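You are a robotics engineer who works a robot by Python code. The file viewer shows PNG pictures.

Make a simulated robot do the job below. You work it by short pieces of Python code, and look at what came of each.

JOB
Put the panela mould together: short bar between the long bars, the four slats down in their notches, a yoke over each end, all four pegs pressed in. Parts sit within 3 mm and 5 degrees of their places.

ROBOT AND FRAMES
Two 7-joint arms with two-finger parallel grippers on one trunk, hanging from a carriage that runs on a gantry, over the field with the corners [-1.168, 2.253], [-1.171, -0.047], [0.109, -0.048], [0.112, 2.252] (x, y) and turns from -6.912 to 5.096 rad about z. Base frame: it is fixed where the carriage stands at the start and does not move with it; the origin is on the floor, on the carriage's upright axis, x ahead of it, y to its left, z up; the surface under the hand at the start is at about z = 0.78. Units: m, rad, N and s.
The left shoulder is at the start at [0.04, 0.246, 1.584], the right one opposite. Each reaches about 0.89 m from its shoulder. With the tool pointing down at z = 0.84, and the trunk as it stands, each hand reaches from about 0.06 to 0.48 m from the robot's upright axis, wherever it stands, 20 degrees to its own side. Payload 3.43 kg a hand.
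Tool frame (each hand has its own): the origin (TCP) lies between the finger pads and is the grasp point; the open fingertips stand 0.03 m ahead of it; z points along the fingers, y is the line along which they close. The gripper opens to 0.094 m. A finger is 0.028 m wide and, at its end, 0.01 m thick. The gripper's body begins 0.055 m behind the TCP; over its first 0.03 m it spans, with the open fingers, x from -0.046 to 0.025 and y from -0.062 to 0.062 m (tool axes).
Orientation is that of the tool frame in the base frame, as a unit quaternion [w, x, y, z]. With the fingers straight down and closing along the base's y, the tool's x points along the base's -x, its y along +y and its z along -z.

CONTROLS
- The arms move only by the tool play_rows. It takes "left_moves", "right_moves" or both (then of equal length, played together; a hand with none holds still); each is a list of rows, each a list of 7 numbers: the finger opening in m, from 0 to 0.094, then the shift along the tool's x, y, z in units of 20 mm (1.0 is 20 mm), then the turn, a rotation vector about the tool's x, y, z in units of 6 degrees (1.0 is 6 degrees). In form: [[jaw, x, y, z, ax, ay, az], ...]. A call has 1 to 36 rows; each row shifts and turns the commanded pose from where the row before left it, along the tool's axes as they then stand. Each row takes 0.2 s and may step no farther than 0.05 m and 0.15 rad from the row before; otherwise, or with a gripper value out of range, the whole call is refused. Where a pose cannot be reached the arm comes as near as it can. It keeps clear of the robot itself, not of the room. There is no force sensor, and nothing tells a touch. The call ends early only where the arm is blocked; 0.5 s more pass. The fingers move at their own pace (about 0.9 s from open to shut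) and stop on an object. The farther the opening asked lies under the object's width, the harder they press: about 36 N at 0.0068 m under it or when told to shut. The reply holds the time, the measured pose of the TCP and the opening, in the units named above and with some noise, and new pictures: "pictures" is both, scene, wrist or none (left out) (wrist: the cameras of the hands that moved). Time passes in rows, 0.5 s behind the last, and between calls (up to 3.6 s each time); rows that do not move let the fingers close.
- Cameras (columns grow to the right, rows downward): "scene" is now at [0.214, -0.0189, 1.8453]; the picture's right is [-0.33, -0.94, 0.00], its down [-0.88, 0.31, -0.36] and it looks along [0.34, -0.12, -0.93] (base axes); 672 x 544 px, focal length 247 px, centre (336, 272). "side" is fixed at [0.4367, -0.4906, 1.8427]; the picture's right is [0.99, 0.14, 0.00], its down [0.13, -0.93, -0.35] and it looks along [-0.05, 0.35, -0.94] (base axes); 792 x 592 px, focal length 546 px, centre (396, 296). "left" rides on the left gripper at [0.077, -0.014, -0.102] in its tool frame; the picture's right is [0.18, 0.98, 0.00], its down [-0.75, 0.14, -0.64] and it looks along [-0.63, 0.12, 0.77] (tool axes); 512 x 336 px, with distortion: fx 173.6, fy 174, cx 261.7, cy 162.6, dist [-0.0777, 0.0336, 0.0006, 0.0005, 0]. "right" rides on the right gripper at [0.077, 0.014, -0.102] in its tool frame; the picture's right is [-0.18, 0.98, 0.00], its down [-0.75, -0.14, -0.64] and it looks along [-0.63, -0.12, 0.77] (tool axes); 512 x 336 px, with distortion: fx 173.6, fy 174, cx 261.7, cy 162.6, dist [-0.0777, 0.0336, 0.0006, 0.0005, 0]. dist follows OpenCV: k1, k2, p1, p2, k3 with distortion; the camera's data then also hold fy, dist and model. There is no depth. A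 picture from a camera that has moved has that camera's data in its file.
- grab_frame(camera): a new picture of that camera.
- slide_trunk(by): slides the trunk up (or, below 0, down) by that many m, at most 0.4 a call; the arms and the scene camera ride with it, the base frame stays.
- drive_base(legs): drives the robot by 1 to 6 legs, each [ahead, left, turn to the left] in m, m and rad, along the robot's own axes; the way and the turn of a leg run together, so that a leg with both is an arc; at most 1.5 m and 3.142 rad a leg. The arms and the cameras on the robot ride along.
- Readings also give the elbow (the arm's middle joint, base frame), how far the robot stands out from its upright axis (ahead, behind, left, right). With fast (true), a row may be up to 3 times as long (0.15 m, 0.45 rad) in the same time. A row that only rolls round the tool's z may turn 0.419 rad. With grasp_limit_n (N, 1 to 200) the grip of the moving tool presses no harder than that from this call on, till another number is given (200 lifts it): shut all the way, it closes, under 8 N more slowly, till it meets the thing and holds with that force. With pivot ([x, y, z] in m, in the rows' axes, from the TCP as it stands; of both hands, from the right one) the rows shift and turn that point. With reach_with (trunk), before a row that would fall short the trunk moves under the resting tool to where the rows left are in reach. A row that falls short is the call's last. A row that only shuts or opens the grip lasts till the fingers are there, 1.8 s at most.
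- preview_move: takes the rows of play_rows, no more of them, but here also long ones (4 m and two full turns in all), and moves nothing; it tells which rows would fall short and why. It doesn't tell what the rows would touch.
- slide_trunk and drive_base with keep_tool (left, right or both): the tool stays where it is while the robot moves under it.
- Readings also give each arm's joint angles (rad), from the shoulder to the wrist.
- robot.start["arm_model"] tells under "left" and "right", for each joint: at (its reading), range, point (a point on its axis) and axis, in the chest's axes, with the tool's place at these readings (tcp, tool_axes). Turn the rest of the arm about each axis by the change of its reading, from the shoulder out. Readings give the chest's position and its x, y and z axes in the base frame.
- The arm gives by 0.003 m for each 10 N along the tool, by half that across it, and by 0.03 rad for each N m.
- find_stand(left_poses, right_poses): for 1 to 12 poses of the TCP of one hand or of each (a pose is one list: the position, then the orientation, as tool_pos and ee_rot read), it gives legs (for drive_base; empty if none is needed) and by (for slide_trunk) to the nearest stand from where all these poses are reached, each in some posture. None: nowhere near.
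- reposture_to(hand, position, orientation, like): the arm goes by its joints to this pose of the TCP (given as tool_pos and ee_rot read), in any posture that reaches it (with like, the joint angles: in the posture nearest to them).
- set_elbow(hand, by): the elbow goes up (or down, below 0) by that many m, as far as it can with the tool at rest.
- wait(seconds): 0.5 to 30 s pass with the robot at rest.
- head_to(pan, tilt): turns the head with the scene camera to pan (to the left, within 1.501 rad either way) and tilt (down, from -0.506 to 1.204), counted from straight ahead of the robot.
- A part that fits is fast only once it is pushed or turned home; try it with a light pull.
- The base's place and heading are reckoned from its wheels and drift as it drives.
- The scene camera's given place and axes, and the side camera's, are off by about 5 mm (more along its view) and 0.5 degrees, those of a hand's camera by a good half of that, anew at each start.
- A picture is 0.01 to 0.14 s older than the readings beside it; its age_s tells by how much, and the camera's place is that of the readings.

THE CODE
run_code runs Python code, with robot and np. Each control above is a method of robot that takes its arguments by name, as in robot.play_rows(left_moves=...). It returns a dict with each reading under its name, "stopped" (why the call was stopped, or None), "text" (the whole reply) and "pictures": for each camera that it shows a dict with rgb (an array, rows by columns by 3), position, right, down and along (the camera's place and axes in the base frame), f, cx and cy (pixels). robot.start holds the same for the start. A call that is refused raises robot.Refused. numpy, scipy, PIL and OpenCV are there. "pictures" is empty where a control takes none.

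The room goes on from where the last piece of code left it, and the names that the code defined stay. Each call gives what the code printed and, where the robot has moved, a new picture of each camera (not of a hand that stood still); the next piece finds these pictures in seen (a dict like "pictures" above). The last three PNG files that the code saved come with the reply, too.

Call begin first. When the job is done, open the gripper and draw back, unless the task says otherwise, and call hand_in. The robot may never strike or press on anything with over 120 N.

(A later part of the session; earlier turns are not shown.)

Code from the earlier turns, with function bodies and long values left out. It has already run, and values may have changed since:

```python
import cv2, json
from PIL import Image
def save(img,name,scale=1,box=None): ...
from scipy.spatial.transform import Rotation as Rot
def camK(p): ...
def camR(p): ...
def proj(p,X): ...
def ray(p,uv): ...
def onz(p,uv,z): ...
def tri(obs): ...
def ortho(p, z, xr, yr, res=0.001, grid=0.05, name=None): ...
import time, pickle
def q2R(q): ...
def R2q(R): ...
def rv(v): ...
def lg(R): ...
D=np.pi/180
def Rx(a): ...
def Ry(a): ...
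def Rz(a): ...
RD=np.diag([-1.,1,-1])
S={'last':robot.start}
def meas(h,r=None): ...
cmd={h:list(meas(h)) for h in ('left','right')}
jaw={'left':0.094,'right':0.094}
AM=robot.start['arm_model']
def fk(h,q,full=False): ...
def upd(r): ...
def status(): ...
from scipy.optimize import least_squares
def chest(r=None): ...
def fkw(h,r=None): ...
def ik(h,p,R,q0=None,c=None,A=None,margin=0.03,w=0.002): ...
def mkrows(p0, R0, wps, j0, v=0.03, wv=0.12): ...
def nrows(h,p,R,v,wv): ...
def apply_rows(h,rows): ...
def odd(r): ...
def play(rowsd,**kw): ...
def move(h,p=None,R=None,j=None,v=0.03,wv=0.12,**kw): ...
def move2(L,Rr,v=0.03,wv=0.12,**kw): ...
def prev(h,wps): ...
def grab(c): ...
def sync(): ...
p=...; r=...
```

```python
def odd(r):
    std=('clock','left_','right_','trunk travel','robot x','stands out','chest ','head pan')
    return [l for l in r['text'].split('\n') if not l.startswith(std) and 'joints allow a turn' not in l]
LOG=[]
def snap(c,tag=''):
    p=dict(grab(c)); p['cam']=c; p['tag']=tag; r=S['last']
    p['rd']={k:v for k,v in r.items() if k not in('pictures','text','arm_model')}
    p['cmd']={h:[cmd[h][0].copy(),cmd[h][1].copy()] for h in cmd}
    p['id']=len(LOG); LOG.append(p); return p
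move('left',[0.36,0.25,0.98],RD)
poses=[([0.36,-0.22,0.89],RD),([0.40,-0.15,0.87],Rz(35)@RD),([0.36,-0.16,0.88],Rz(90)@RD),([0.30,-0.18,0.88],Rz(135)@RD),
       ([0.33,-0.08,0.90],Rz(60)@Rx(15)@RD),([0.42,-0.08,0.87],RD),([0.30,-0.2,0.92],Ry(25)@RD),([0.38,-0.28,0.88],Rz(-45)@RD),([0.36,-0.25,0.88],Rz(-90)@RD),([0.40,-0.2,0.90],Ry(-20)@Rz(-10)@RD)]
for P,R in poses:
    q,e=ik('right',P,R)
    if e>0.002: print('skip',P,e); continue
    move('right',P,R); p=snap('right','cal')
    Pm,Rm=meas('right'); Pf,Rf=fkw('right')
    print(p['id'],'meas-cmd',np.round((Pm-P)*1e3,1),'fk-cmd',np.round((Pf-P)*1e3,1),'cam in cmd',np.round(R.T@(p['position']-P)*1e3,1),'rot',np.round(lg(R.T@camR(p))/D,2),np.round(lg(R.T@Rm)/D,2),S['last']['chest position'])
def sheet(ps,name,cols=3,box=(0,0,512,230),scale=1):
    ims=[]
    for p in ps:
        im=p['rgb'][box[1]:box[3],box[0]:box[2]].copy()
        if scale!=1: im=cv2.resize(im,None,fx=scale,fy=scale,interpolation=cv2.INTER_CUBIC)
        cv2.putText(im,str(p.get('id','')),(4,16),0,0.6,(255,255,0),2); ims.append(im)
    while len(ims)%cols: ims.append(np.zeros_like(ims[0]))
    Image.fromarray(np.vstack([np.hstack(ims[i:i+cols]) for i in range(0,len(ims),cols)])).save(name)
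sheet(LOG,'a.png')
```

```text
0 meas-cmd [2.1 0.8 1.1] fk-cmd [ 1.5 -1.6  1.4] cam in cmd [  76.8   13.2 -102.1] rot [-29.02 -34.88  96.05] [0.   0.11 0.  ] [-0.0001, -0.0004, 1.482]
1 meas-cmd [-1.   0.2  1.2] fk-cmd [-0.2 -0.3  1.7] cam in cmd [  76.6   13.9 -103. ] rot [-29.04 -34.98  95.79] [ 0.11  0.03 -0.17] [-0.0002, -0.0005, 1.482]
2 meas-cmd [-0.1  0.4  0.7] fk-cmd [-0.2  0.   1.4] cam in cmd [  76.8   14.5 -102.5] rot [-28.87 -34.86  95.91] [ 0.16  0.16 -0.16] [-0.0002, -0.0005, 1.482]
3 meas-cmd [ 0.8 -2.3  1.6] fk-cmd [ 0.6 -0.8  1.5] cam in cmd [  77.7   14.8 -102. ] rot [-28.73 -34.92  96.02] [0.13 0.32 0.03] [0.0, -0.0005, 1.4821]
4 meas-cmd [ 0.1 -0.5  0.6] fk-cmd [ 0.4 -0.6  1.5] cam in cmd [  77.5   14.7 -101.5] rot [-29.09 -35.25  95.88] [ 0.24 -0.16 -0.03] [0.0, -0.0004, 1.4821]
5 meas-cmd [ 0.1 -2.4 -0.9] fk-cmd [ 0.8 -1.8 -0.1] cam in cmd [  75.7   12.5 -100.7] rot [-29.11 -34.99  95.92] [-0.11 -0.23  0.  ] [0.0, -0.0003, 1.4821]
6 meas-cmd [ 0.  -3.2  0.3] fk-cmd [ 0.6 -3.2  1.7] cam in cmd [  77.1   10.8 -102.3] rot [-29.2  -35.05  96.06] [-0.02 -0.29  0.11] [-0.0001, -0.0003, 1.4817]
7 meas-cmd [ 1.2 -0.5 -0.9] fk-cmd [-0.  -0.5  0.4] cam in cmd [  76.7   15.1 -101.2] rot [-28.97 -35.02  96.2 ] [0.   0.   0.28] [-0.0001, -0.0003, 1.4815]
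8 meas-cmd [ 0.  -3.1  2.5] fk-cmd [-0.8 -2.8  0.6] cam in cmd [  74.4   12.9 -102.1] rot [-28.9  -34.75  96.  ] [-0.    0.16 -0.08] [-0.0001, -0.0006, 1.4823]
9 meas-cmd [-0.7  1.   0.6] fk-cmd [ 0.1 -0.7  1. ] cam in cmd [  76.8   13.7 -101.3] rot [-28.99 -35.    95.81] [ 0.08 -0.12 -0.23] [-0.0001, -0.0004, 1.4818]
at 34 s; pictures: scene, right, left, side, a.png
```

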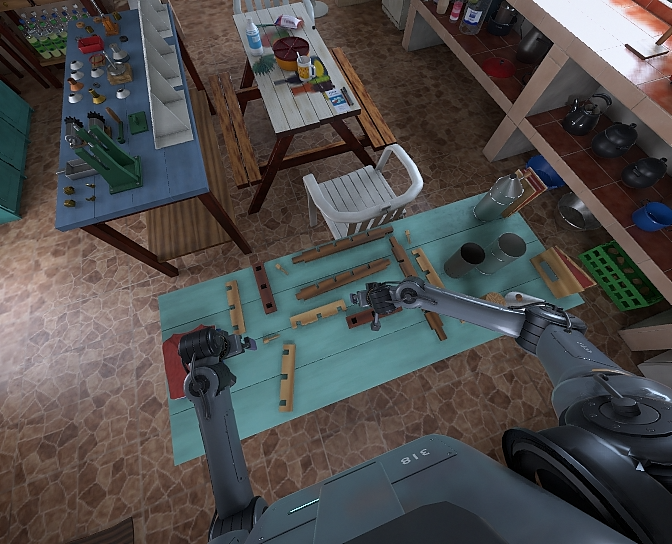

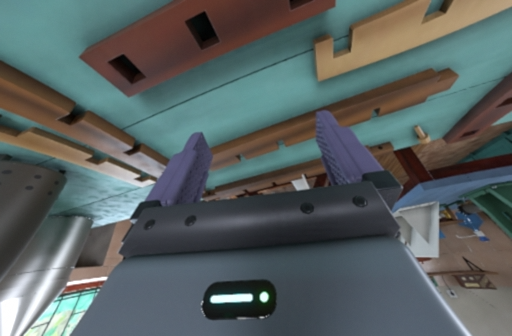

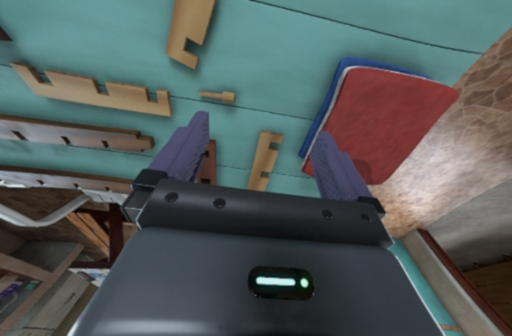

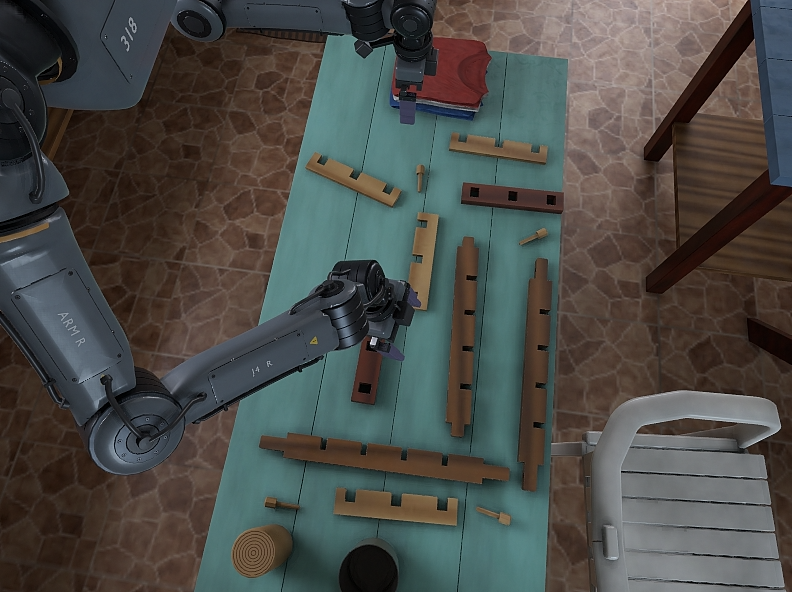

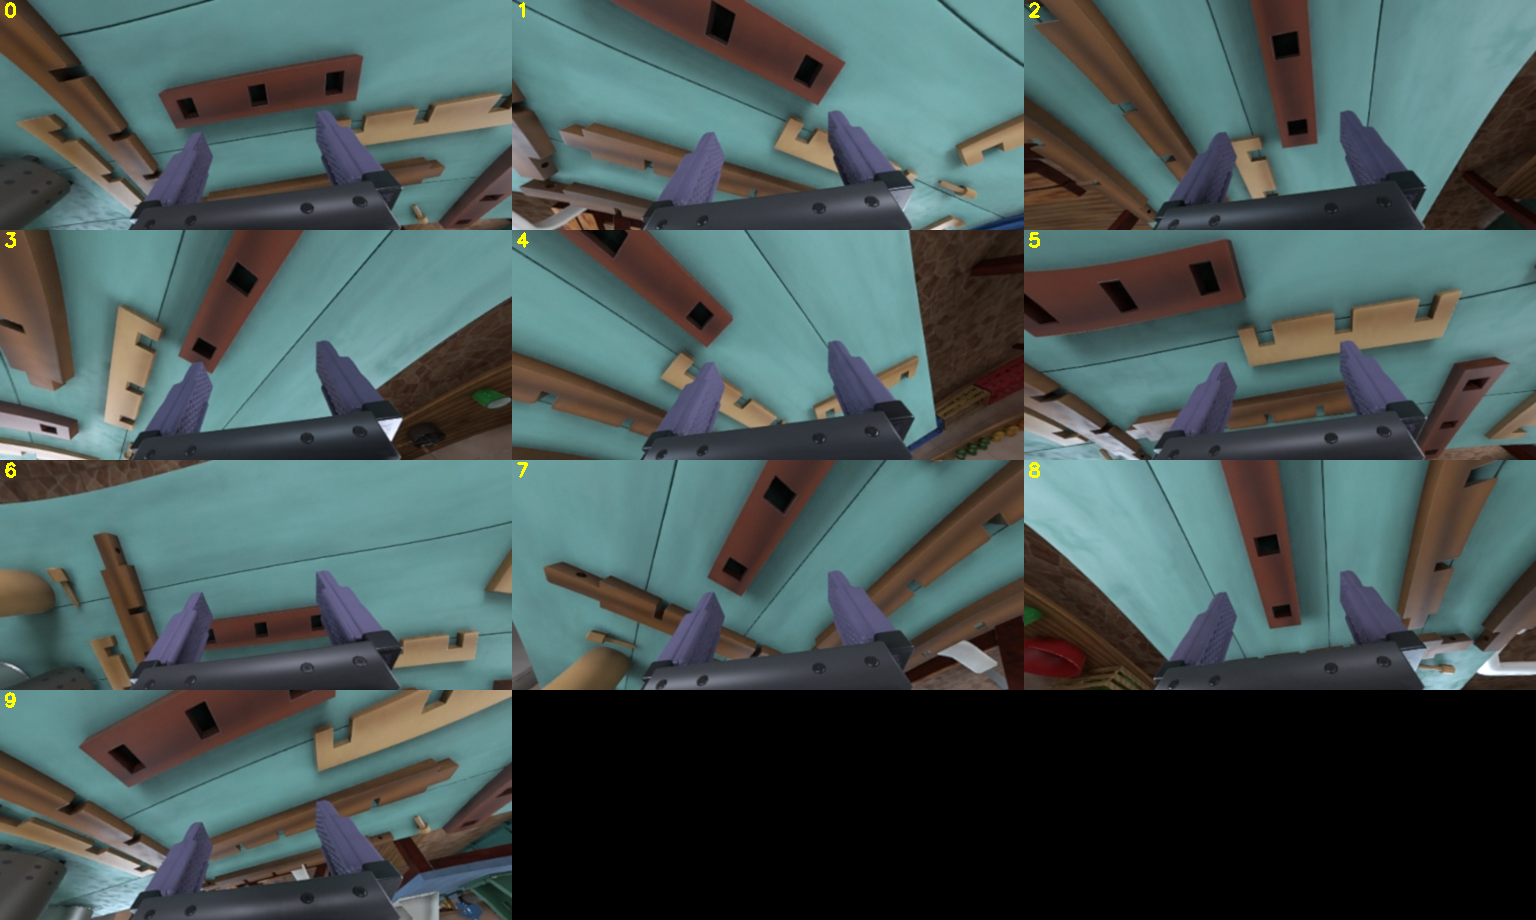

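```python
src=r'''
DIM=dict(bH=.045,bT=.018,bL=.366,tH=.023,tl=.049,ts=.025,bP=.0755,bN=.011,bD=.0225,
         sL=.22,sH=.045,sT=.010,sP=.083,sN=.019,sD=.0225,yL=.22,yH=.045,yT=.024,yW=.019,yM=.024,zt=.78)
def profile(kind,d):
    if kind in('L','S'):
        t=d['tl'] if kind=='L' else d['ts']; a=d['bL']/2; h=d['bH']/2; th=d['tH']/2
        pts=[(-a,-h),(a,-h),(a,-th),(a+t,-th),(a+t,th),(a,th),(a,h)]
        for k in (1.5,.5,-.5,-1.5):
            c=k*d['bP']; n=d['bN']/2; pts+=[(c+n,h),(c+n,h-d['bD']),(c-n,h-d['bD']),(c-n,h)]
        pts+=[(-a,h),(-a,th),(-a-t,th),(-a-t,-th),(-a,-th)]
        return [np.array(pts)],d['bT']
    if kind=='s':
        a=d['sL']/2; h=d['sH']/2; pts=[(-a,-h)]
        for k in (-1,0,1):
            c=k*d['sP']; n=d['sN']/2; pts+=[(c-n,-h),(c-n,-h+d['sD']),(c+n,-h+d['sD']),(c+n,-h)]
        pts+=[(a,-h),(a,h),(-a,h)]
        return [np.array(pts)],d['sT']
    if kind=='y':
        a=d['yL']/2; h=d['yH']/2; L=[np.array([(-a,-h),(a,-h),(a,h),(-a,h)])]
        for k in (-1,0,1):
            c=k*d['sP']; n=d['yW']/2; m=d['yM']/2; L.append(np.array([(c-n,-m),(c-n,m),(c+n,m),(c+n,-m)]))
        return L,d['yT']
def thick(kind,d): return d[{'L':'bT','S':'bT','s':'sT','y':'yT'}[kind]]
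def height(kind,d): return d[{'L':'bH','S':'bH','s':'sH','y':'yH'}[kind]]
def edges(kind,d):
    L,T=profile(kind,d); A=[];B=[]
    for l in L:
        n=len(l); l2=np.roll(l,-1,0); o=np.ones(n)*T/2
        A+=[np.c_[l[:,0],o,l[:,1]],np.c_[l[:,0],-o,l[:,1]],np.c_[l[:,0],-o,l[:,1]]]
        B+=[np.c_[l2[:,0],o,l2[:,1]],np.c_[l2[:,0],-o,l2[:,1]],np.c_[l[:,0],o,l[:,1]]]
    return np.vstack(A),np.vstack(B)
def boxes(kind,d):
    L,T=profile(kind,d); xs=np.unique(np.round(np.concatenate([l[:,0] for l in L]),7)); out=[]
    for x0,x1 in zip(xs[:-1],xs[1:]):
        xm=(x0+x1)/2; zs=[]
        for l in L:
            l2=np.roll(l,-1,0); m=(np.minimum(l[:,0],l2[:,0])<xm)&(np.maximum(l[:,0],l2[:,0])>xm); zs+=list(l[m,1])
        zs=sorted(zs)
        for i in range(0,len(zs),2): out.append([[x0,-T/2,zs[i]],[x1,T/2,zs[i+1]]])
    return np.array(out)
def occl(C,X,bx,R,t,eps=0.0008):
    c=(C-t)@R; x=(X-t)@R; dv=x-c; ln=np.linalg.norm(dv,axis=1); dv=dv/ln[:,None]
    dv=np.where(np.abs(dv)<1e-9,1e-9,dv)
    t0=(bx[None,:,0,:]-c)/dv[:,None,:]; t1=(bx[None,:,1,:]-c)/dv[:,None,:]
    tn=np.minimum(t0,t1).max(2); tf=np.maximum(t0,t1).min(2)
    return ((tf>tn+1e-6)&(tn<ln[:,None]-eps)&(tf>0)).any(1)
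PARTS={}
MOUNT={'left':np.zeros(6),'right':np.zeros(6),'side':np.zeros(6),'scene':np.zeros(6)}
def corr(p,m=None,n=None):
    m=MOUNT[p['cam']] if m is None else m
    n=p.get('n',np.zeros(6)) if n is None else n
    if 'R0' not in p: p['R0']=camR(p)
    R=p['R0']; pos=p['position']+R@m[:3]+n[:3]; R=rv(n[3:])@R@rv(m[3:])
    q={k:p[k] for k in('f','cx','cy','fy','dist','rgb','cam','id') if k in p}
    q.update(position=pos,right=R[:,0],down=R[:,1],along=R[:,2]); return q
def gmask(p):
    im=p['rgb']; m=np.zeros(im.shape[:2],np.uint8)
    if p['cam'] in('left','right'):
        hsv=cv2.cvtColor(cv2.GaussianBlur(im,(3,3),0),cv2.COLOR_RGB2HSV)
        pm=((hsv[...,0]>112)&(hsv[...,0]<140)&(hsv[...,1]>45)).astype(np.uint8); pm[:95]=0; pm[:,:120]=0; pm[:,410:]=0
        m|=cv2.morphologyEx(pm,cv2.MORPH_OPEN,np.ones((3,3),np.uint8))
        if p['cam']=='right': poly=[(55,336),(120,250),(130,205),(150,198),(215,198),(330,182),(362,170),(388,168),(404,188),(402,235),(462,336)]
        else: poly=[(66,336),(125,232),(121,195),(137,168),(165,168),(195,181),(312,197),(375,197),(388,207),(394,248),(462,336)]
        cv2.fillPoly(m,[np.array(poly)],1); m=cv2.dilate(m,np.ones((7,7),np.uint8))
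    if 'mask' in p: m|=p['mask']
    return m
def samples(p,name,step=2.0,others=None,mind=0):
    q=corr(p); P=PARTS[name]; A,B=edges(P['k'],DIM); R,t=P['R'],P['t']
    Aw=A@R.T+t; Bw=B@R.T+t; ua=proj(q,Aw); ub=proj(q,Bw); ei=[];fr=[]
    for i in range(len(A)):
        ln=np.linalg.norm(ua[i]-ub[i]); 
        if ln<3.5: continue
        n=int(min(max(1,(ln-3)/step),150)); mg=min(1.8/ln,.45) if ln<3000 else 0.02
        ei+=[i]*n; fr+=list(mg+(1-2*mg)*(np.arange(n)+.5)/n)
    ei=np.array(ei,int); fr=np.array(fr)
    if len(ei)==0: return None
    X=Aw[ei]+(Bw-Aw)[ei]*fr[:,None]; uv=proj(q,X); H,W=p['rgb'].shape[:2]
    c=(X-q['position'])@camR(q)
    ok=(uv[:,0]>4)&(uv[:,0]<W-5)&(uv[:,1]>4)&(uv[:,1]<H-5)&(np.hypot(c[:,0],c[:,1])<2.2*c[:,2])
    ei,fr,X,uv=ei[ok],fr[ok],X[ok],uv[ok]
    if len(ei)==0: return None
    ok=np.ones(len(ei),bool)
    for nm in (others if others is not None else PARTS):
        O=PARTS[nm]
        if O['k'] in 'LSsy': ok&=~occl(q['position'],X,boxes(O['k'],DIM),O['R'],O['t'])
    if 'gm' not in p: p['gm']=gmask(p)
    ok&=p['gm'][np.round(uv[:,1]).astype(int),np.round(uv[:,0]).astype(int)]==0
    ei,fr,X,uv=ei[ok],fr[ok],X[ok],uv[ok]
    if len(ei)==0: return None
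    dv=(Bw-Aw)[ei]; dv/=np.linalg.norm(dv,axis=1,keepdims=True); tg=proj(q,X+dv*1e-4)-uv; tg/=np.linalg.norm(tg,axis=1,keepdims=True)+1e-12
    return dict(ei=ei,fr=fr,uv=uv,tg=tg,nm=np.c_[-tg[:,1],tg[:,0]],X=X)
def overlay(p,names=None,scale=3,box=None,name=None,obs=None):
    im=p['rgb']; 
    if box is None: box=(0,0,512,230) if p['cam'] in('left','right') else (0,0,im.shape[1],im.shape[0])
    im=cv2.resize(im[box[1]:box[3],box[0]:box[2]],None,fx=scale,fy=scale,interpolation=cv2.INTER_CUBIC)
    for nm in (names if names is not None else PARTS):
        s=samples(p,nm,step=1.5)
        if s is None: continue
        for u in (s['uv']-box[:2]+.5)*scale-.5: 
            x,y=int(round(u[0])),int(round(u[1]))
            if 0<=x<im.shape[1]-1 and 0<=y<im.shape[0]-1: im[y,x]=(255,255,0); im[y,x+1]=(255,255,0) if scale>3 else im[y,x+1]
    cv2.putText(im,str(p.get('id','')),(4,16),0,0.6,(255,255,0),2)
    if name: Image.fromarray(im).save(name)
    return im
def tile(ims,name,cols=1):
    ims=list(ims)
    while len(ims)%cols: ims.append(np.zeros_like(ims[0]))
    Image.fromarray(np.vstack([np.hstack(ims[i:i+cols]) for i in range(0,len(ims),cols)])).save(name)
def flat(kind,x,y,updeg):
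    # part lying flat; updeg: heading of its local +Z (its future up)
    z=np.array([np.cos(updeg*D),np.sin(updeg*D),0]); Y=np.array([0,0,1.]); X=np.cross(Y,z)
    return dict(k=kind,R=np.c_[X,Y,z],t=np.array([x,y,DIM['zt']+thick(kind,DIM)/2]),mode='flat')
'''
exec(src)
PARTS['L1']=flat('L',0.403,-0.423,91)
PARTS['L2']=flat('L',0.671,-0.212,0)
PARTS['S']=flat('S',0.524,-0.158,2.4)
PARTS['s1']=flat('s',0.4245,-0.013,0)
PARTS['s2']=flat('s',0.248,0.160,-110)
PARTS['s3']=flat('s',0.560,0.286,-90)
PARTS['s4']=flat('s',0.437,-0.502,-87.3)
PARTS['y1']=flat('y',0.352,-0.220,0)
PARTS['y2']=flat('y',0.601,0.160,91)
ps=snap('side')
overlay(ps,box=(230,110,590,570),scale=3,name='a.png')
tile([overlay(LOG[0]),overlay(LOG[5])],'b.png')
```

```text
at 34 s; pictures: a.png, b.png
```

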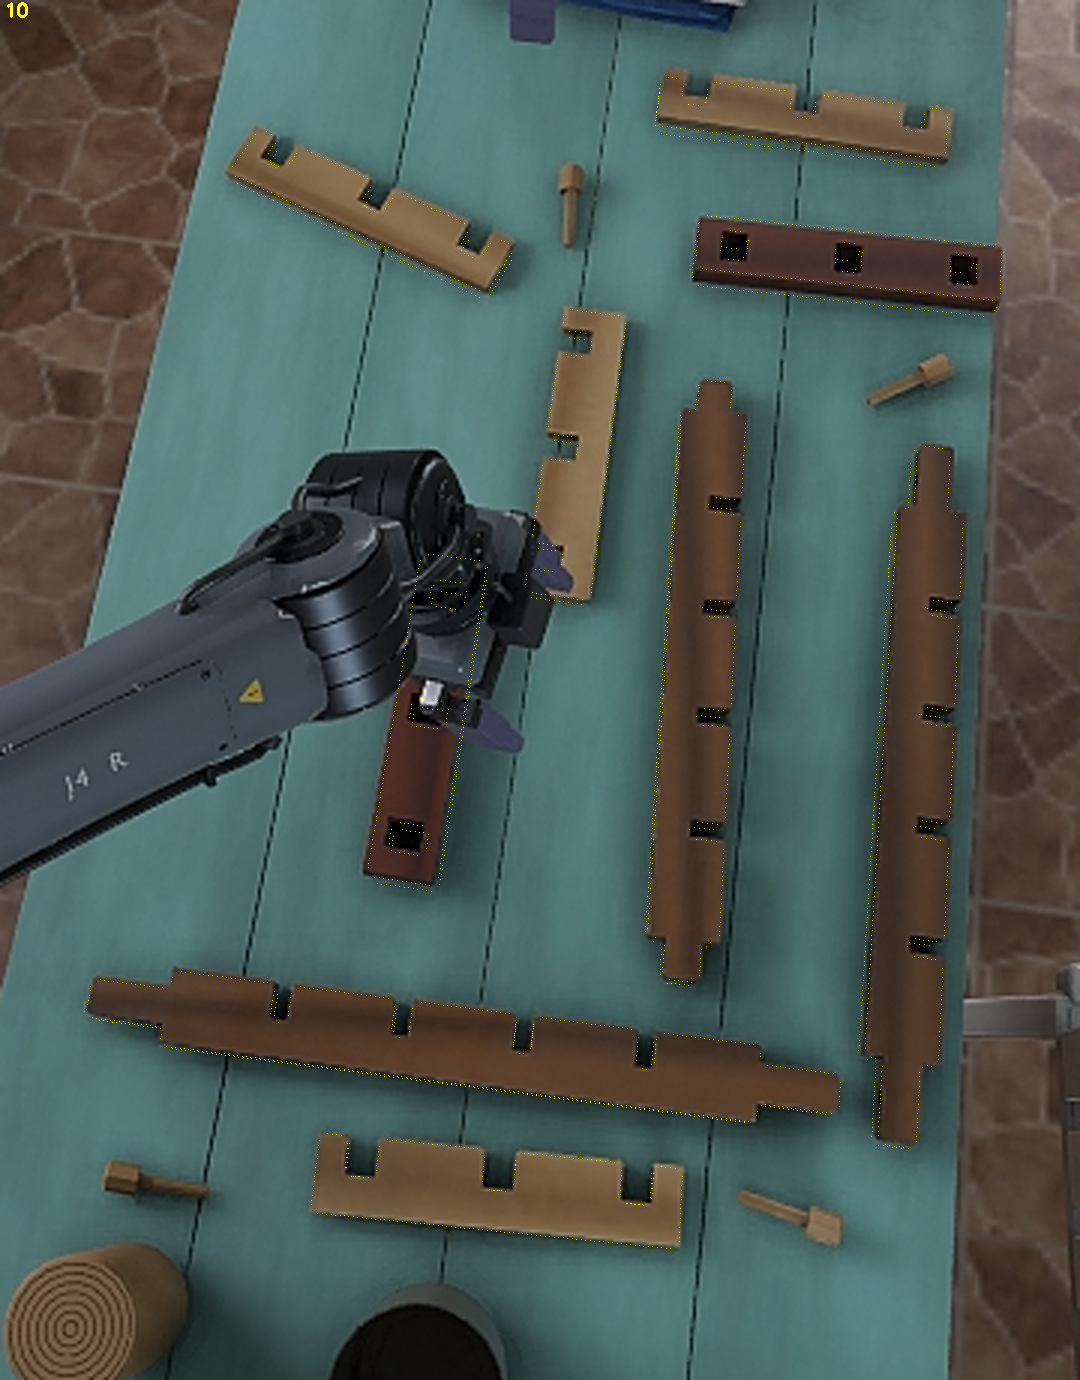

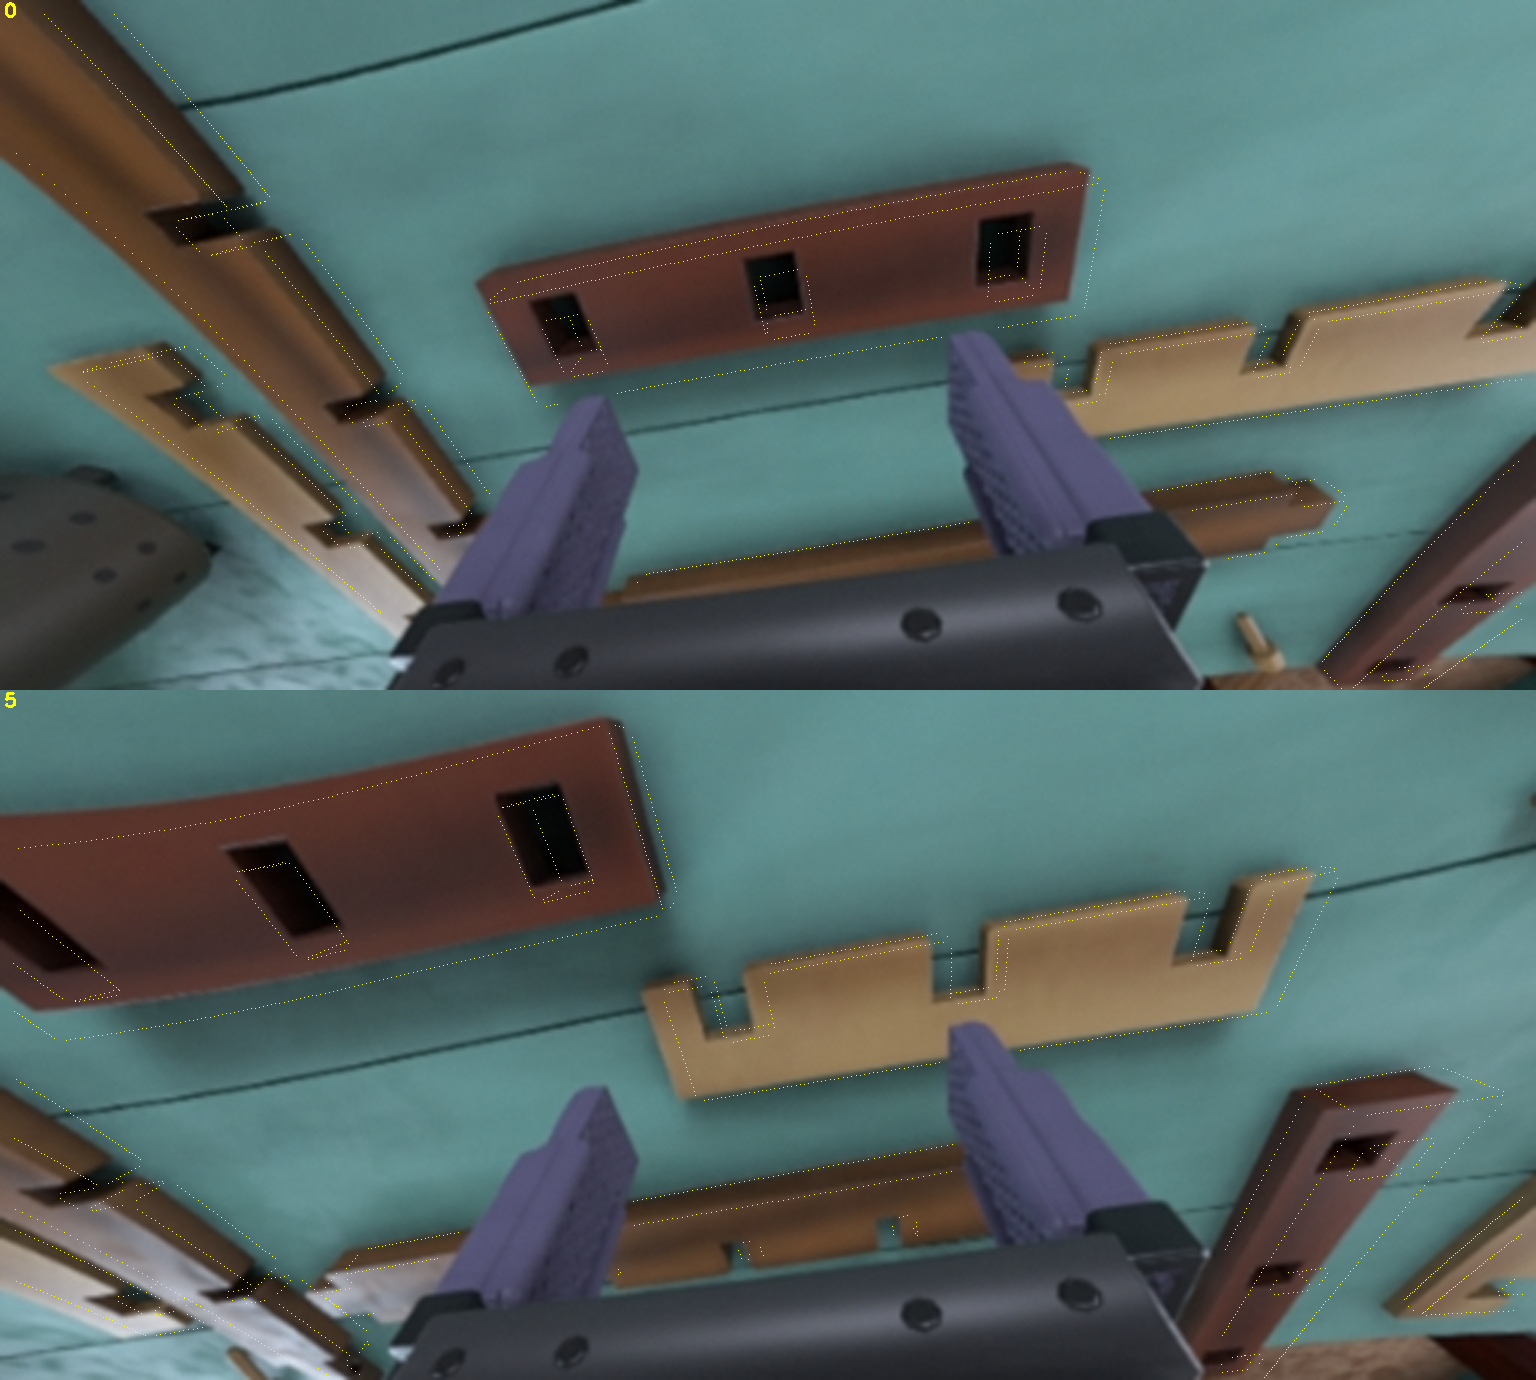

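```python
src2=r'''
from scipy.ndimage import map_coordinates
from scipy.spatial import cKDTree
def feat(p):
    if 'F' not in p:
        im=p['rgb'].astype(np.float32); 
        w=(im[...,0]-im[...,1])/(im[...,0]+im[...,1]+25)
        p['F']=np.dstack([im,w*250])
    return p['F']
def search(p,s,rng,coarse):
    F=feat(p); ts=np.arange(-rng-1.5,rng+1.51,.25); n=len(s['uv']); prof=np.zeros((n,len(ts),4),np.float32)
    for a in (-1,0,1):
        xy=(s['uv'][:,None,:]+s['nm'][:,None,:]*ts[None,:,None]+a*s['tg'][:,None,:]).astype(np.float32)
        prof+=cv2.remap(F,xy[...,0],xy[...,1],cv2.INTER_CUBIC,borderMode=cv2.BORDER_REPLICATE)/3
    g=(prof[:,6:]-prof[:,:-6])/1.5; tt=ts[3:-3]
    mag=np.abs(g[...,3]) if coarse else np.linalg.norm(g[...,:3],axis=2)
    pk=np.zeros_like(mag,bool); pk[:,1:-1]=(mag[:,1:-1]>=mag[:,:-2])&(mag[:,1:-1]>mag[:,2:])
    sc=mag*pk*np.exp(-.5*(tt/(rng*.8))**2)*(np.abs(tt)<=rng); k=np.clip(sc.argmax(1),1,len(tt)-2); i=np.arange(n)
    a,b,c=mag[i,k-1],mag[i,k],mag[i,k+1]; off=tt[k]+.25*np.clip(.5*(a-c)/(a-2*b+c-1e-9),-1,1)
    good=(sc[i,k]>0)&(b>(8 if coarse else 5))
    return off,b,good
def silh(p,s,name):
    q=corr(p); P=PARTS[name]; bx=boxes(P['k'],DIM); C=q['position']; o=[]
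    for sg in(-1,1):
        v=ray(q,s['uv']+sg*.4*s['nm']); o.append(occl(C,C+v*3,bx,P['R'],P['t']))
    return o[0]!=o[1]
def collect(p,names,rng,coarse,maxd=None,others=None):
    out=[]; ss={}
    for nm in names:
        s=samples(p,nm,others=others)
        if s is not None: ss[nm]=s
    if not ss: return out
    alluv=np.vstack([s['uv'] for s in ss.values()]); alltg=np.vstack([s['tg'] for s in ss.values()]); tree=cKDTree(alluv)
    q=corr(p)
    for nm,s in ss.items():
        off,b,good=search(p,s,rng,coarse)
        sl=silh(p,s,nm)
        if coarse: good&=sl
        w=np.minimum(1,b/25)
        if not coarse:
            for i,nb in enumerate(tree.query_ball_point(s['uv'],3.2)):
                dd=np.abs((alluv[nb]-s['uv'][i])@s['nm'][i]); par=np.abs(alltg[nb]@s['tg'][i])>.8
                if ((dd>.5)&(dd<3)&par).any(): w[i]*=(.35 if sl[i] else .1)
        if maxd: good&=np.linalg.norm(s['X']-q['position'],axis=1)<maxd
        if good.sum(): out.append(dict(p=p,nm=nm,ei=s['ei'][good],fr=s['fr'][good],m=(s['uv']+s['nm']*off[:,None])[good],n=s['nm'][good],w=w[good]))
    return out
def basis(P):
    # columns: (dt, dw) in world
    md=P['mode']; I=np.eye(6)
    if md=='free': return I
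    if md=='fixed': return np.zeros((6,0))
    return I[:,[0,1,5]]
def solve(obs,names,dims=(),mounts=(),imgs=True,sig=(.0007,.12*D),iters=3,c=0.5,prior=None,verbose=False):
    idx={};n=0
    for nm in names: k=basis(PARTS[nm]).shape[1]; idx['P',nm]=slice(n,n+k); n+=k
    for d in dims: idx['D',d]=n; n+=1
    for m in mounts: idx['M',m]=slice(n,n+6); n+=6
    ps={o['p']['id']:o['p'] for o in obs}
    if imgs:
        for i,p in ps.items():
            if p['cam']!='side' and not p.get('lock'): idx['I',i]=slice(n,n+6); n+=6; p.setdefault('n',np.zeros(6))
    for it in range(iters):
        H=np.eye(n)*1e-3; g=np.zeros(n); allr=[]
        E={k:edges(k,DIM) for k in 'LSsy'}; dE={}
        for d in dims:
            d2=dict(DIM); d2[d]+=1e-4
            for k in 'LSsy': A,B=edges(k,d2); dE[d,k]=((A-E[k][0])/1e-4,(B-E[k][1])/1e-4,((thick(k,d2)-thick(k,DIM))/2e-4,(height(k,d2)-height(k,DIM))/2e-4))
        for o in obs:
            p=o['p']; q=corr(p); P=PARTS[o['nm']]; A,B=E[P['k']]; f=o['fr'][:,None]; ei=o['ei']
            X=(A[ei]*(1-f)+B[ei]*f)@P['R'].T+P['t']; uv=proj(q,X); r=((uv-o['m'])*o['n']).sum(1)
            G=np.stack([((proj(q,X+1e-5*e)-uv)*o['n']).sum(1)/1e-5 for e in np.eye(3)],1)
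            J=np.zeros((len(r),n))
            if ('P',o['nm']) in idx: J[:,idx['P',o['nm']]]=np.c_[G,np.cross(X-P['t'],G)]@basis(P)
            for d in dims:
                dA,dB,dz=dE[d,P['k']]; dX=(dA[ei]*(1-f)+dB[ei]*f)@P['R'].T
                if P['mode'] in('flat','up'): dX[:,2]+=(d=='zt')+dz[P['mode']=='up']
                J[:,idx['D',d]]=(G*dX).sum(1)
            Jc=np.c_[-G,-np.cross(X-q['position'],G)]
            if ('I',p['id']) in idx: J[:,idx['I',p['id']]]=Jc
            if ('M',p['cam']) in idx: J[:,idx['M',p['cam']]]=np.c_[Jc[:,:3]@p['R0'],Jc[:,3:]@p['R0']]
            w=o['w']/(1+(r/c)**2)/0.6**2*p.get('wt',1); H+=J.T@(J*w[:,None]); g+=J.T@(w*r); allr.append(r); o['r']=r
        for k,sl in idx.items():
            if k[0]=='I':
                sg=ps[k[1]].get('sig',sig); W=np.r_[[sg[0]**-2]*3,[sg[1]**-2]*3]; H[sl,sl]+=np.diag(W); g[sl]+=W*ps[k[1]]['n']
            if k[0]=='M':
                W=np.r_[[.005**-2]*3,[(.5*D)**-2]*3]; H[sl,sl]+=np.diag(W); g[sl]+=W*MOUNT[k[1]]
            if k[0]=='P' and sl.stop>sl.start:
                Bs=basis(PARTS[k[1]]); H[sl,sl]+=Bs.T@np.diag([.01**-2]*3+[.1**-2]*3)@Bs
            if k[0]=='D': H[sl,sl]+=.005**-2
        dx=-np.linalg.solve(H,g); old=dict(DIM)
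        for k,sl in idx.items():
            if k[0]=='P': P=PARTS[k[1]]; d6=basis(P)@dx[sl]; P['t']=P['t']+d6[:3]; P['R']=rv(d6[3:])@P['R']
            if k[0]=='D': DIM[k[1]]+=dx[sl]
            if k[0]=='M': MOUNT[k[1]]=MOUNT[k[1]]+dx[sl]
            if k[0]=='I': ps[k[1]]['n']=ps[k[1]]['n']+dx[sl]
        for P in PARTS.values():
            if P['mode']=='flat': P['t'][2]=DIM['zt']+thick(P['k'],DIM)/2
            if P['mode']=='up': P['t'][2]=DIM['zt']+height(P['k'],DIM)/2
    r=np.concatenate(allr); S['cov']=(np.linalg.inv(H),idx)
    return len(r),np.median(np.abs(r))
def fit(ps,names,sched=((8,1),(5,1),(3,1),(2,0),(1.5,0)),maxd=0.45,use=None,**kw):
    for rng,co in sched:
        obs=[]
        for p in ps:
            w=p['cam'] in('left','right')
            obs+=collect(p,use or names,rng if w else min(rng,3),co,maxd if w else None)
        res=solve(obs,names,c=max(.5,rng/4),**kw)
    S['obs']=obs
    return res
def show(names=None):
    for nm in (names or PARTS):
        P=PARTS[nm]; R=P['R']; print(nm,P['mode'],'t',np.round(P['t']*1e3,1),'X hdg %.2f'%(np.arctan2(R[1,0],R[0,0])/D),'Xz %.2f'%(np.arcsin(R[2,0])/D),'Yz %.2f'%(np.arcsin(np.clip(R[2,1],-1,1))/D),'Zz %.2f'%(np.arcsin(np.clip(R[2,2],-1,1))/D))
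'''
exec(src2)
t0=time.time()
names=['L1','S','s1','s4','y1','L2','y2','s2','s3']
print(fit(LOG[:10],['L1','S','s1','y1','s4'],sched=((12,1),(8,1),(5,1)),dims=('zt',),mounts=('right',),imgs=False,maxd=.35),time.time()-t0)
print(fit([ps],[],use=['L1','S','s1','y1','s4'],sched=((3,1),(3,1),(2,1)),mounts=('side',)))
print(fit([ps],['L2','y2','s2','s3'],sched=((3,1),(3,1),(2,1))))
print(fit(LOG[:11],names,sched=((4,1),(3,1),(2,0),(2,0),(1.5,0)),dims=tuple(DIM),mounts=('right','side')),time.time()-t0)
print({k:round(v*1e3,2) for k,v in DIM.items()}); show()
for k,m in MOUNT.items(): print(k,m[:3]*1e3,m[3:]/D)
for p in LOG[:10]: print(p['id'],np.round(p['n'][:3]*1e3,2),np.round(p['n'][3:]/D,2))
tile([overlay(LOG[0]),overlay(LOG[5])],'a.png');tile([overlay(LOG[2]),overlay(LOG[7])],'b.png')
```

```text
(5240, np.float64(0.5627579977540926)) 3.1741342544555664
(527, np.float64(0.5843822613301386))
(431, np.float64(0.260230710491816))
(12956, np.float64(0.14452399311613906)) 14.227412700653076
{'bH': np.float64(45.14), 'bT': np.float64(17.19), 'bL': np.float64(366.16), 'tH': np.float64(22.79), 'tl': np.float64(47.75), 'ts': np.float64(22.94), 'bP': np.float64(75.32), 'bN': np.float64(10.71), 'bD': np.float64(22.5), 'sL': np.float64(221.26), 'sH': np.float64(45.13), 'sT': np.float64(9.36), 'sP': np.float64(83.42), 'sN': np.float64(18.64), 'sD': np.float64(22.66), 'yL': np.float64(220.06), 'yH': np.float64(44.74), 'yT': np.float64(17.22), 'yW': np.float64(18.78), 'yM': np.float64(23.51), 'zt': np.float64(779.23)}
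L1 flat t [ 399.1 -426.1  787.8] X hdg -179.44 Xz 0.00 Yz 90.00 Zz 0.00
L2 flat t [ 669.8 -215.6  787.8] X hdg 89.74 Xz 0.00 Yz 90.00 Zz 0.00
S flat t [ 522.2 -162.3  787.8] X hdg 92.25 Xz 0.00 Yz 90.00 Zz 0.00
s1 flat t [422.3 -17.1 783.9] X hdg 89.86 Xz 0.00 Yz 90.00 Zz 0.00
s2 flat t [244.7 158.6 783.9] X hdg -19.22 Xz 0.00 Yz 90.00 Zz 0.00
s3 flat t [559.4 255.4 783.9] X hdg -1.59 Xz 0.00 Yz 90.00 Zz 0.00
s4 flat t [ 433.5 -505.5  783.9] X hdg 2.80 Xz 0.00 Yz 90.00 Zz 0.00
y1 flat t [ 347.3 -220.5  787.8] X hdg 88.84 Xz 0.00 Yz 90.00 Zz 0.00
y2 flat t [600.2 155.5 787.8] X hdg -179.12 Xz 0.00 Yz 90.00 Zz 0.00
left [0. 0. 0.] [0. 0. 0.]
right [1.5691 0.1512 1.2364] [0.438  0.1139 0.1892]
side [2.4779 1.9243 1.3437] [-0.1483 -0.2657  0.2848]
scene [0. 0. 0.] [0. 0. 0.]
0 [ 1.17  0.83 -0.29] [-0.09  0.06 -0.07]
1 [ 0.15  0.01 -0.52] [-0.01  0.06 -0.01]
2 [ 0.15  0.27 -0.79] [ 0.01  0.   -0.07]
3 [-0.4   0.02  0.74] [-0.09  0.09 -0.03]
4 [-0.37 -0.48  0.31] [ 0.01  0.08 -0.1 ]
5 [-0.33 -0.3   0.36] [0.05 0.03 0.39]
6 [-0.28  0.33  0.41] [ 0.   -0.   -0.07]
7 [-0.36 -1.84  0.44] [-0.11 -0.06  0.09]
8 [ 0.58  1.17 -0.55] [ 0.12  0.14 -0.04]
9 [-0.37 -0.   -0.09] [-0.02 -0.11 -0.09]
at 34 s; pictures: a.png, b.png
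```

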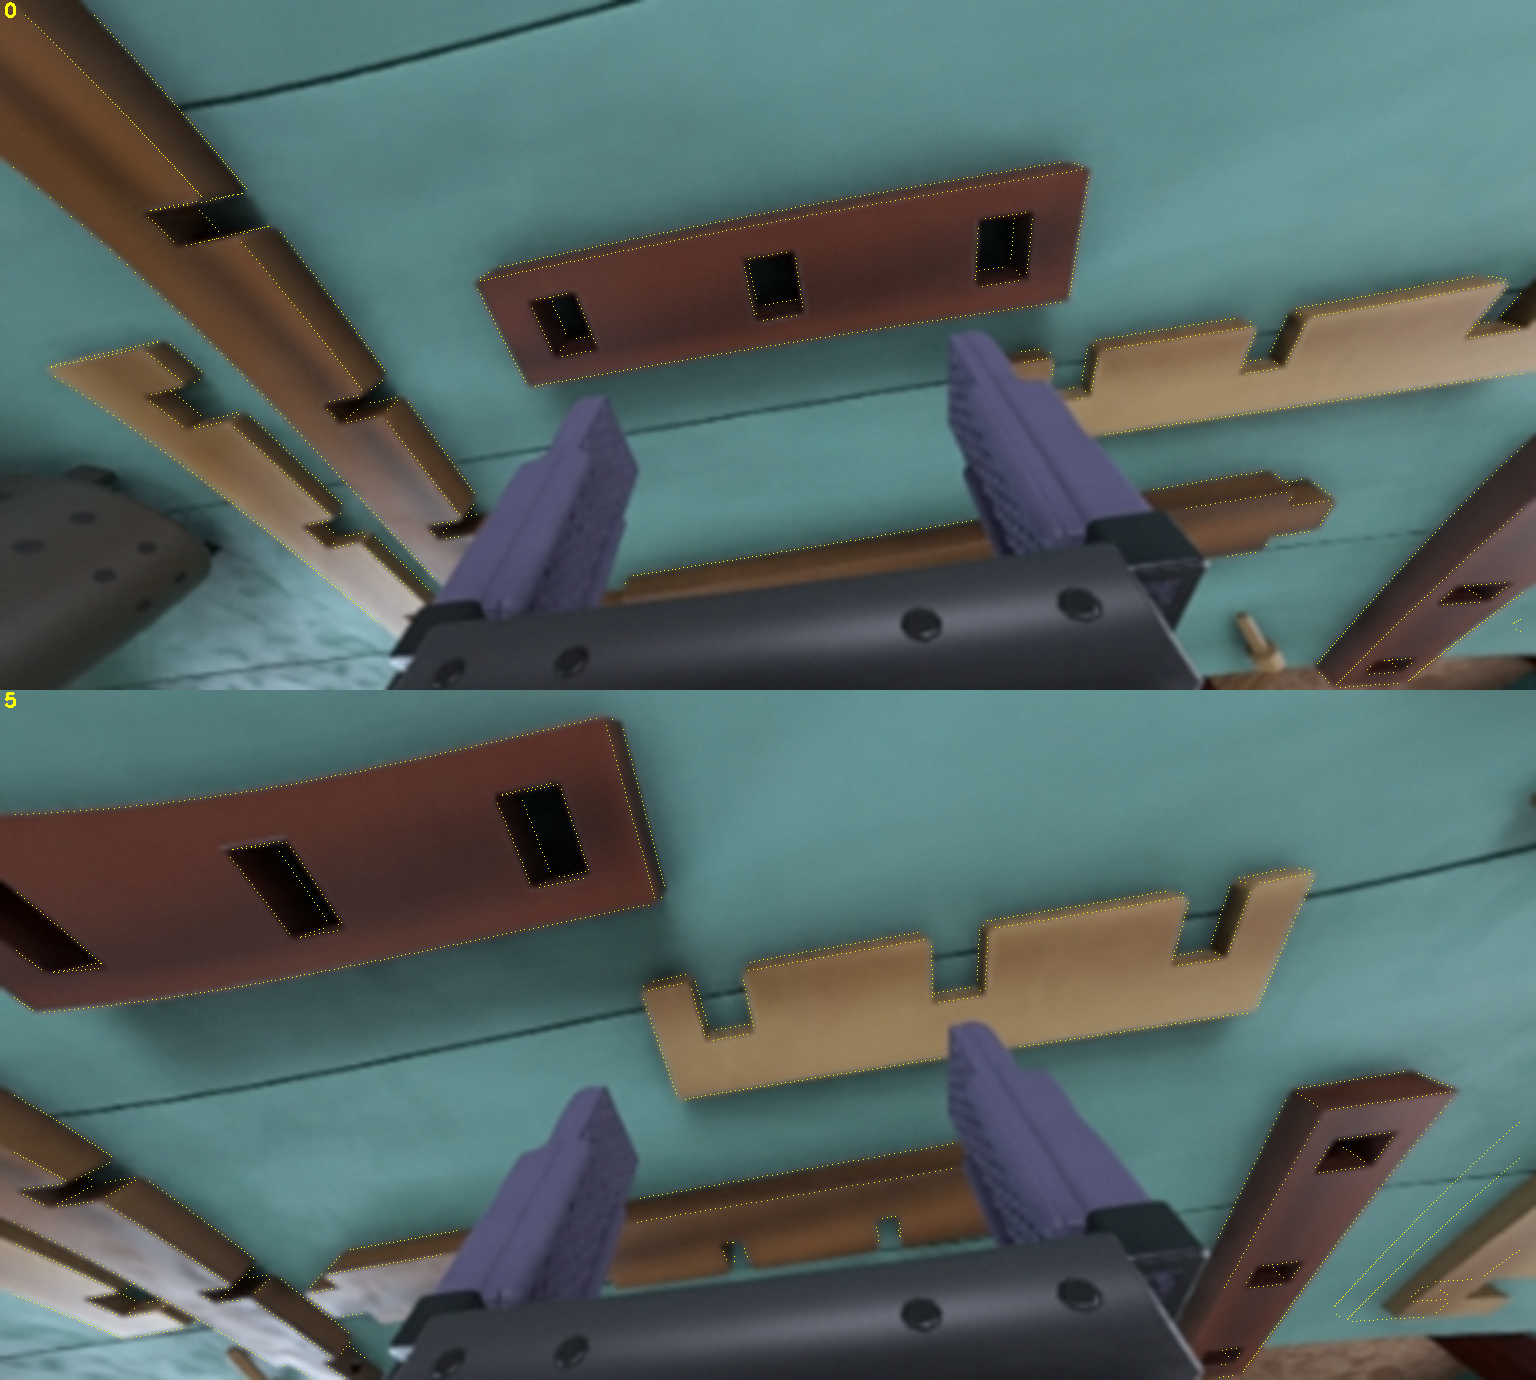

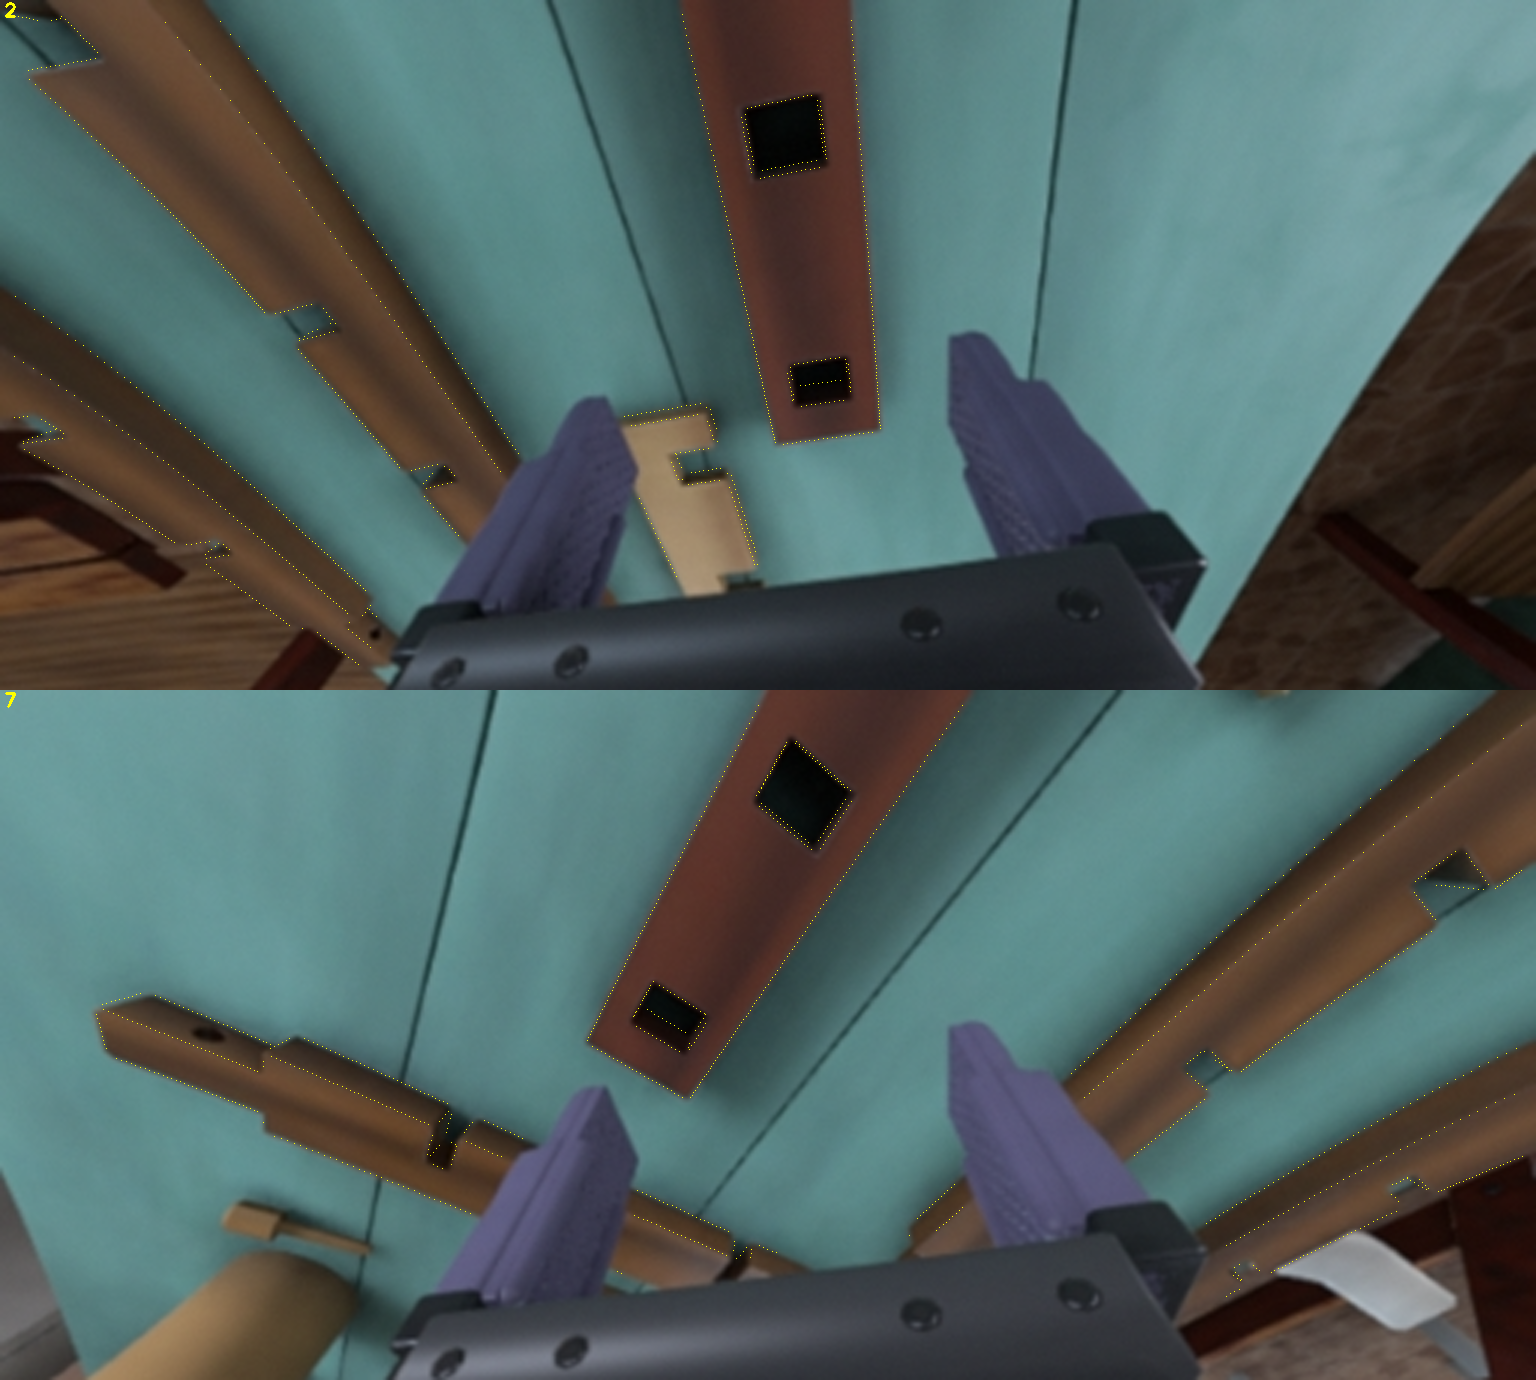

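```python
for p in LOG[:10]:
    q=corr(p); P,R=p['cmd']['right']; print(p['id'],np.round(R.T@(q['position']-P)*1e3,1),np.round(lg(R.T@camR(q))/D,2))
PARTS['s3']=flat('s',0.557,0.277,-91); print(fit([ps],['s3'],sched=((3,1),(2,1),(2,1)))); show(['s3'])
move('right',[0.33,-0.33,0.97],RD)
poses=[([0.40,0.17,0.87],RD),([0.42,0.02,0.87],RD),([0.38,0.0,0.87],Rz(-45)@RD),([0.40,0.10,0.86],Rz(-90)@RD),([0.30,0.12,0.87],Rz(-130)@RD),
       ([0.35,-0.02,0.90],Rz(-60)@Rx(-15)@RD),([0.30,0.1,0.91],Ry(22)@RD),([0.37,0.10,0.87],Rz(45)@RD),([0.40,0.14,0.86],Rz(90)@RD),([0.47,0.18,0.88],Ry(-15)@RD)]
i0=len(LOG)
for P,R in poses:
    q,e=ik('left',P,R)
    if e>0.002: print('skip',P,e); continue
    move('left',P,R); p=snap('left','cal'); c0=p['position']
    upd(robot.wait(seconds=1)); LOG.pop(); p=snap('left','cal')
    Pm,Rm=meas('left'); Pf,Rf=fkw('left')
    print(p['id'],'meas-cmd',np.round((Pm-P)*1e3,1),'fk-cmd',np.round((Pf-P)*1e3,1),'cam in cmd',np.round(R.T@(p['position']-P)*1e3,1),'settle',np.round((p['position']-c0)*1e3,1))
sheet(LOG[i0:],'a.png')
```

```text
0 [  74.4   15.4 -101. ] [-28.73 -34.44  96.33]
1 [  75.2   15.2 -101.6] [-28.86 -34.43  96.06]
2 [  75.4   15.7 -100.9] [-28.71 -34.4   96.21]
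3 [  76.2   16.4 -101.9] [-28.65 -34.34  96.34]
4 [  77.    16.2 -100.9] [-28.96 -34.73  96.25]
5 [  74.8   13.6 -100.2] [-29.06 -34.3   95.82]
6 [  76.3   12.5 -101.7] [-29.06 -34.56  96.37]
7 [  74.5   14.9 -100.8] [-28.92 -34.61  96.33]
8 [  74.4   14.9 -100.7] [-28.54 -34.3   96.25]
9 [  76.    15.  -100.5] [-28.91 -34.65  96.09]
(111, np.float64(0.24159815494083534))
s3 flat t [560.9 284.9 783.9] X hdg -2.23 Xz 0.00 Yz 90.00 Zz 0.00
11 meas-cmd [-2.5  3.2  1.4] fk-cmd [-2.1  1.4  1.1] cam in cmd [  78.7  -13.6 -102.3] settle [0.  0.  0.2]
12 meas-cmd [-0.6  1.   2. ] fk-cmd [0.3 0.4 3.4] cam in cmd [  77.2  -14.2 -104. ] settle [-0.1  0.5 -0.1]
13 meas-cmd [-0.5  1.9 -0.8] fk-cmd [-0.2  0.3 -0.3] cam in cmd [  75.9  -14.6 -101.1] settle [ 0.2  0.2 -0.2]
14 meas-cmd [-0.5 -0.1 -0.5] fk-cmd [-0.2 -0.9 -0.7] cam in cmd [ 75.3 -15.1 -98.8] settle [-0.5 -0.5 -1. ]
15 meas-cmd [-1.3 -0.6 -0.1] fk-cmd [-0.8 -0.1  0.5] cam in cmd [  76.4  -14.9 -102. ] settle [-0.4  0.4 -0.1]
16 meas-cmd [-1.6  0.4 -1.7] fk-cmd [-1.1  0.1 -1. ] cam in cmd [ 78.1 -14.4 -99. ] settle [-0.2  0.3 -0.1]
17 meas-cmd [-0.3  0.4  2.2] fk-cmd [-1.2  0.8  1.9] cam in cmd [  78.   -14.6 -101.9] settle [-0.1  0.2 -0.1]
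18 meas-cmd [-0.2  0.4  0.8] fk-cmd [0.1 1.2 2.3] cam in cmd [  77.   -14.1 -102.5] settle [-0.3 -0.1  0. ]
19 meas-cmd [-1.6  1.2 -1. ] fk-cmd [-1.9  0.9  1.3] cam in cmd [  76.5  -13.8 -100.4] settle [-1.   2.  -0.2]
20 meas-cmd [-0.1 -0.5  0. ] fk-cmd [0.  0.  1.8] cam in cmd [  77.5  -14.  -101.6] settle [-0.3  1.1  0.8]
at 69 s; pictures: scene, right, left, side, a.png
```

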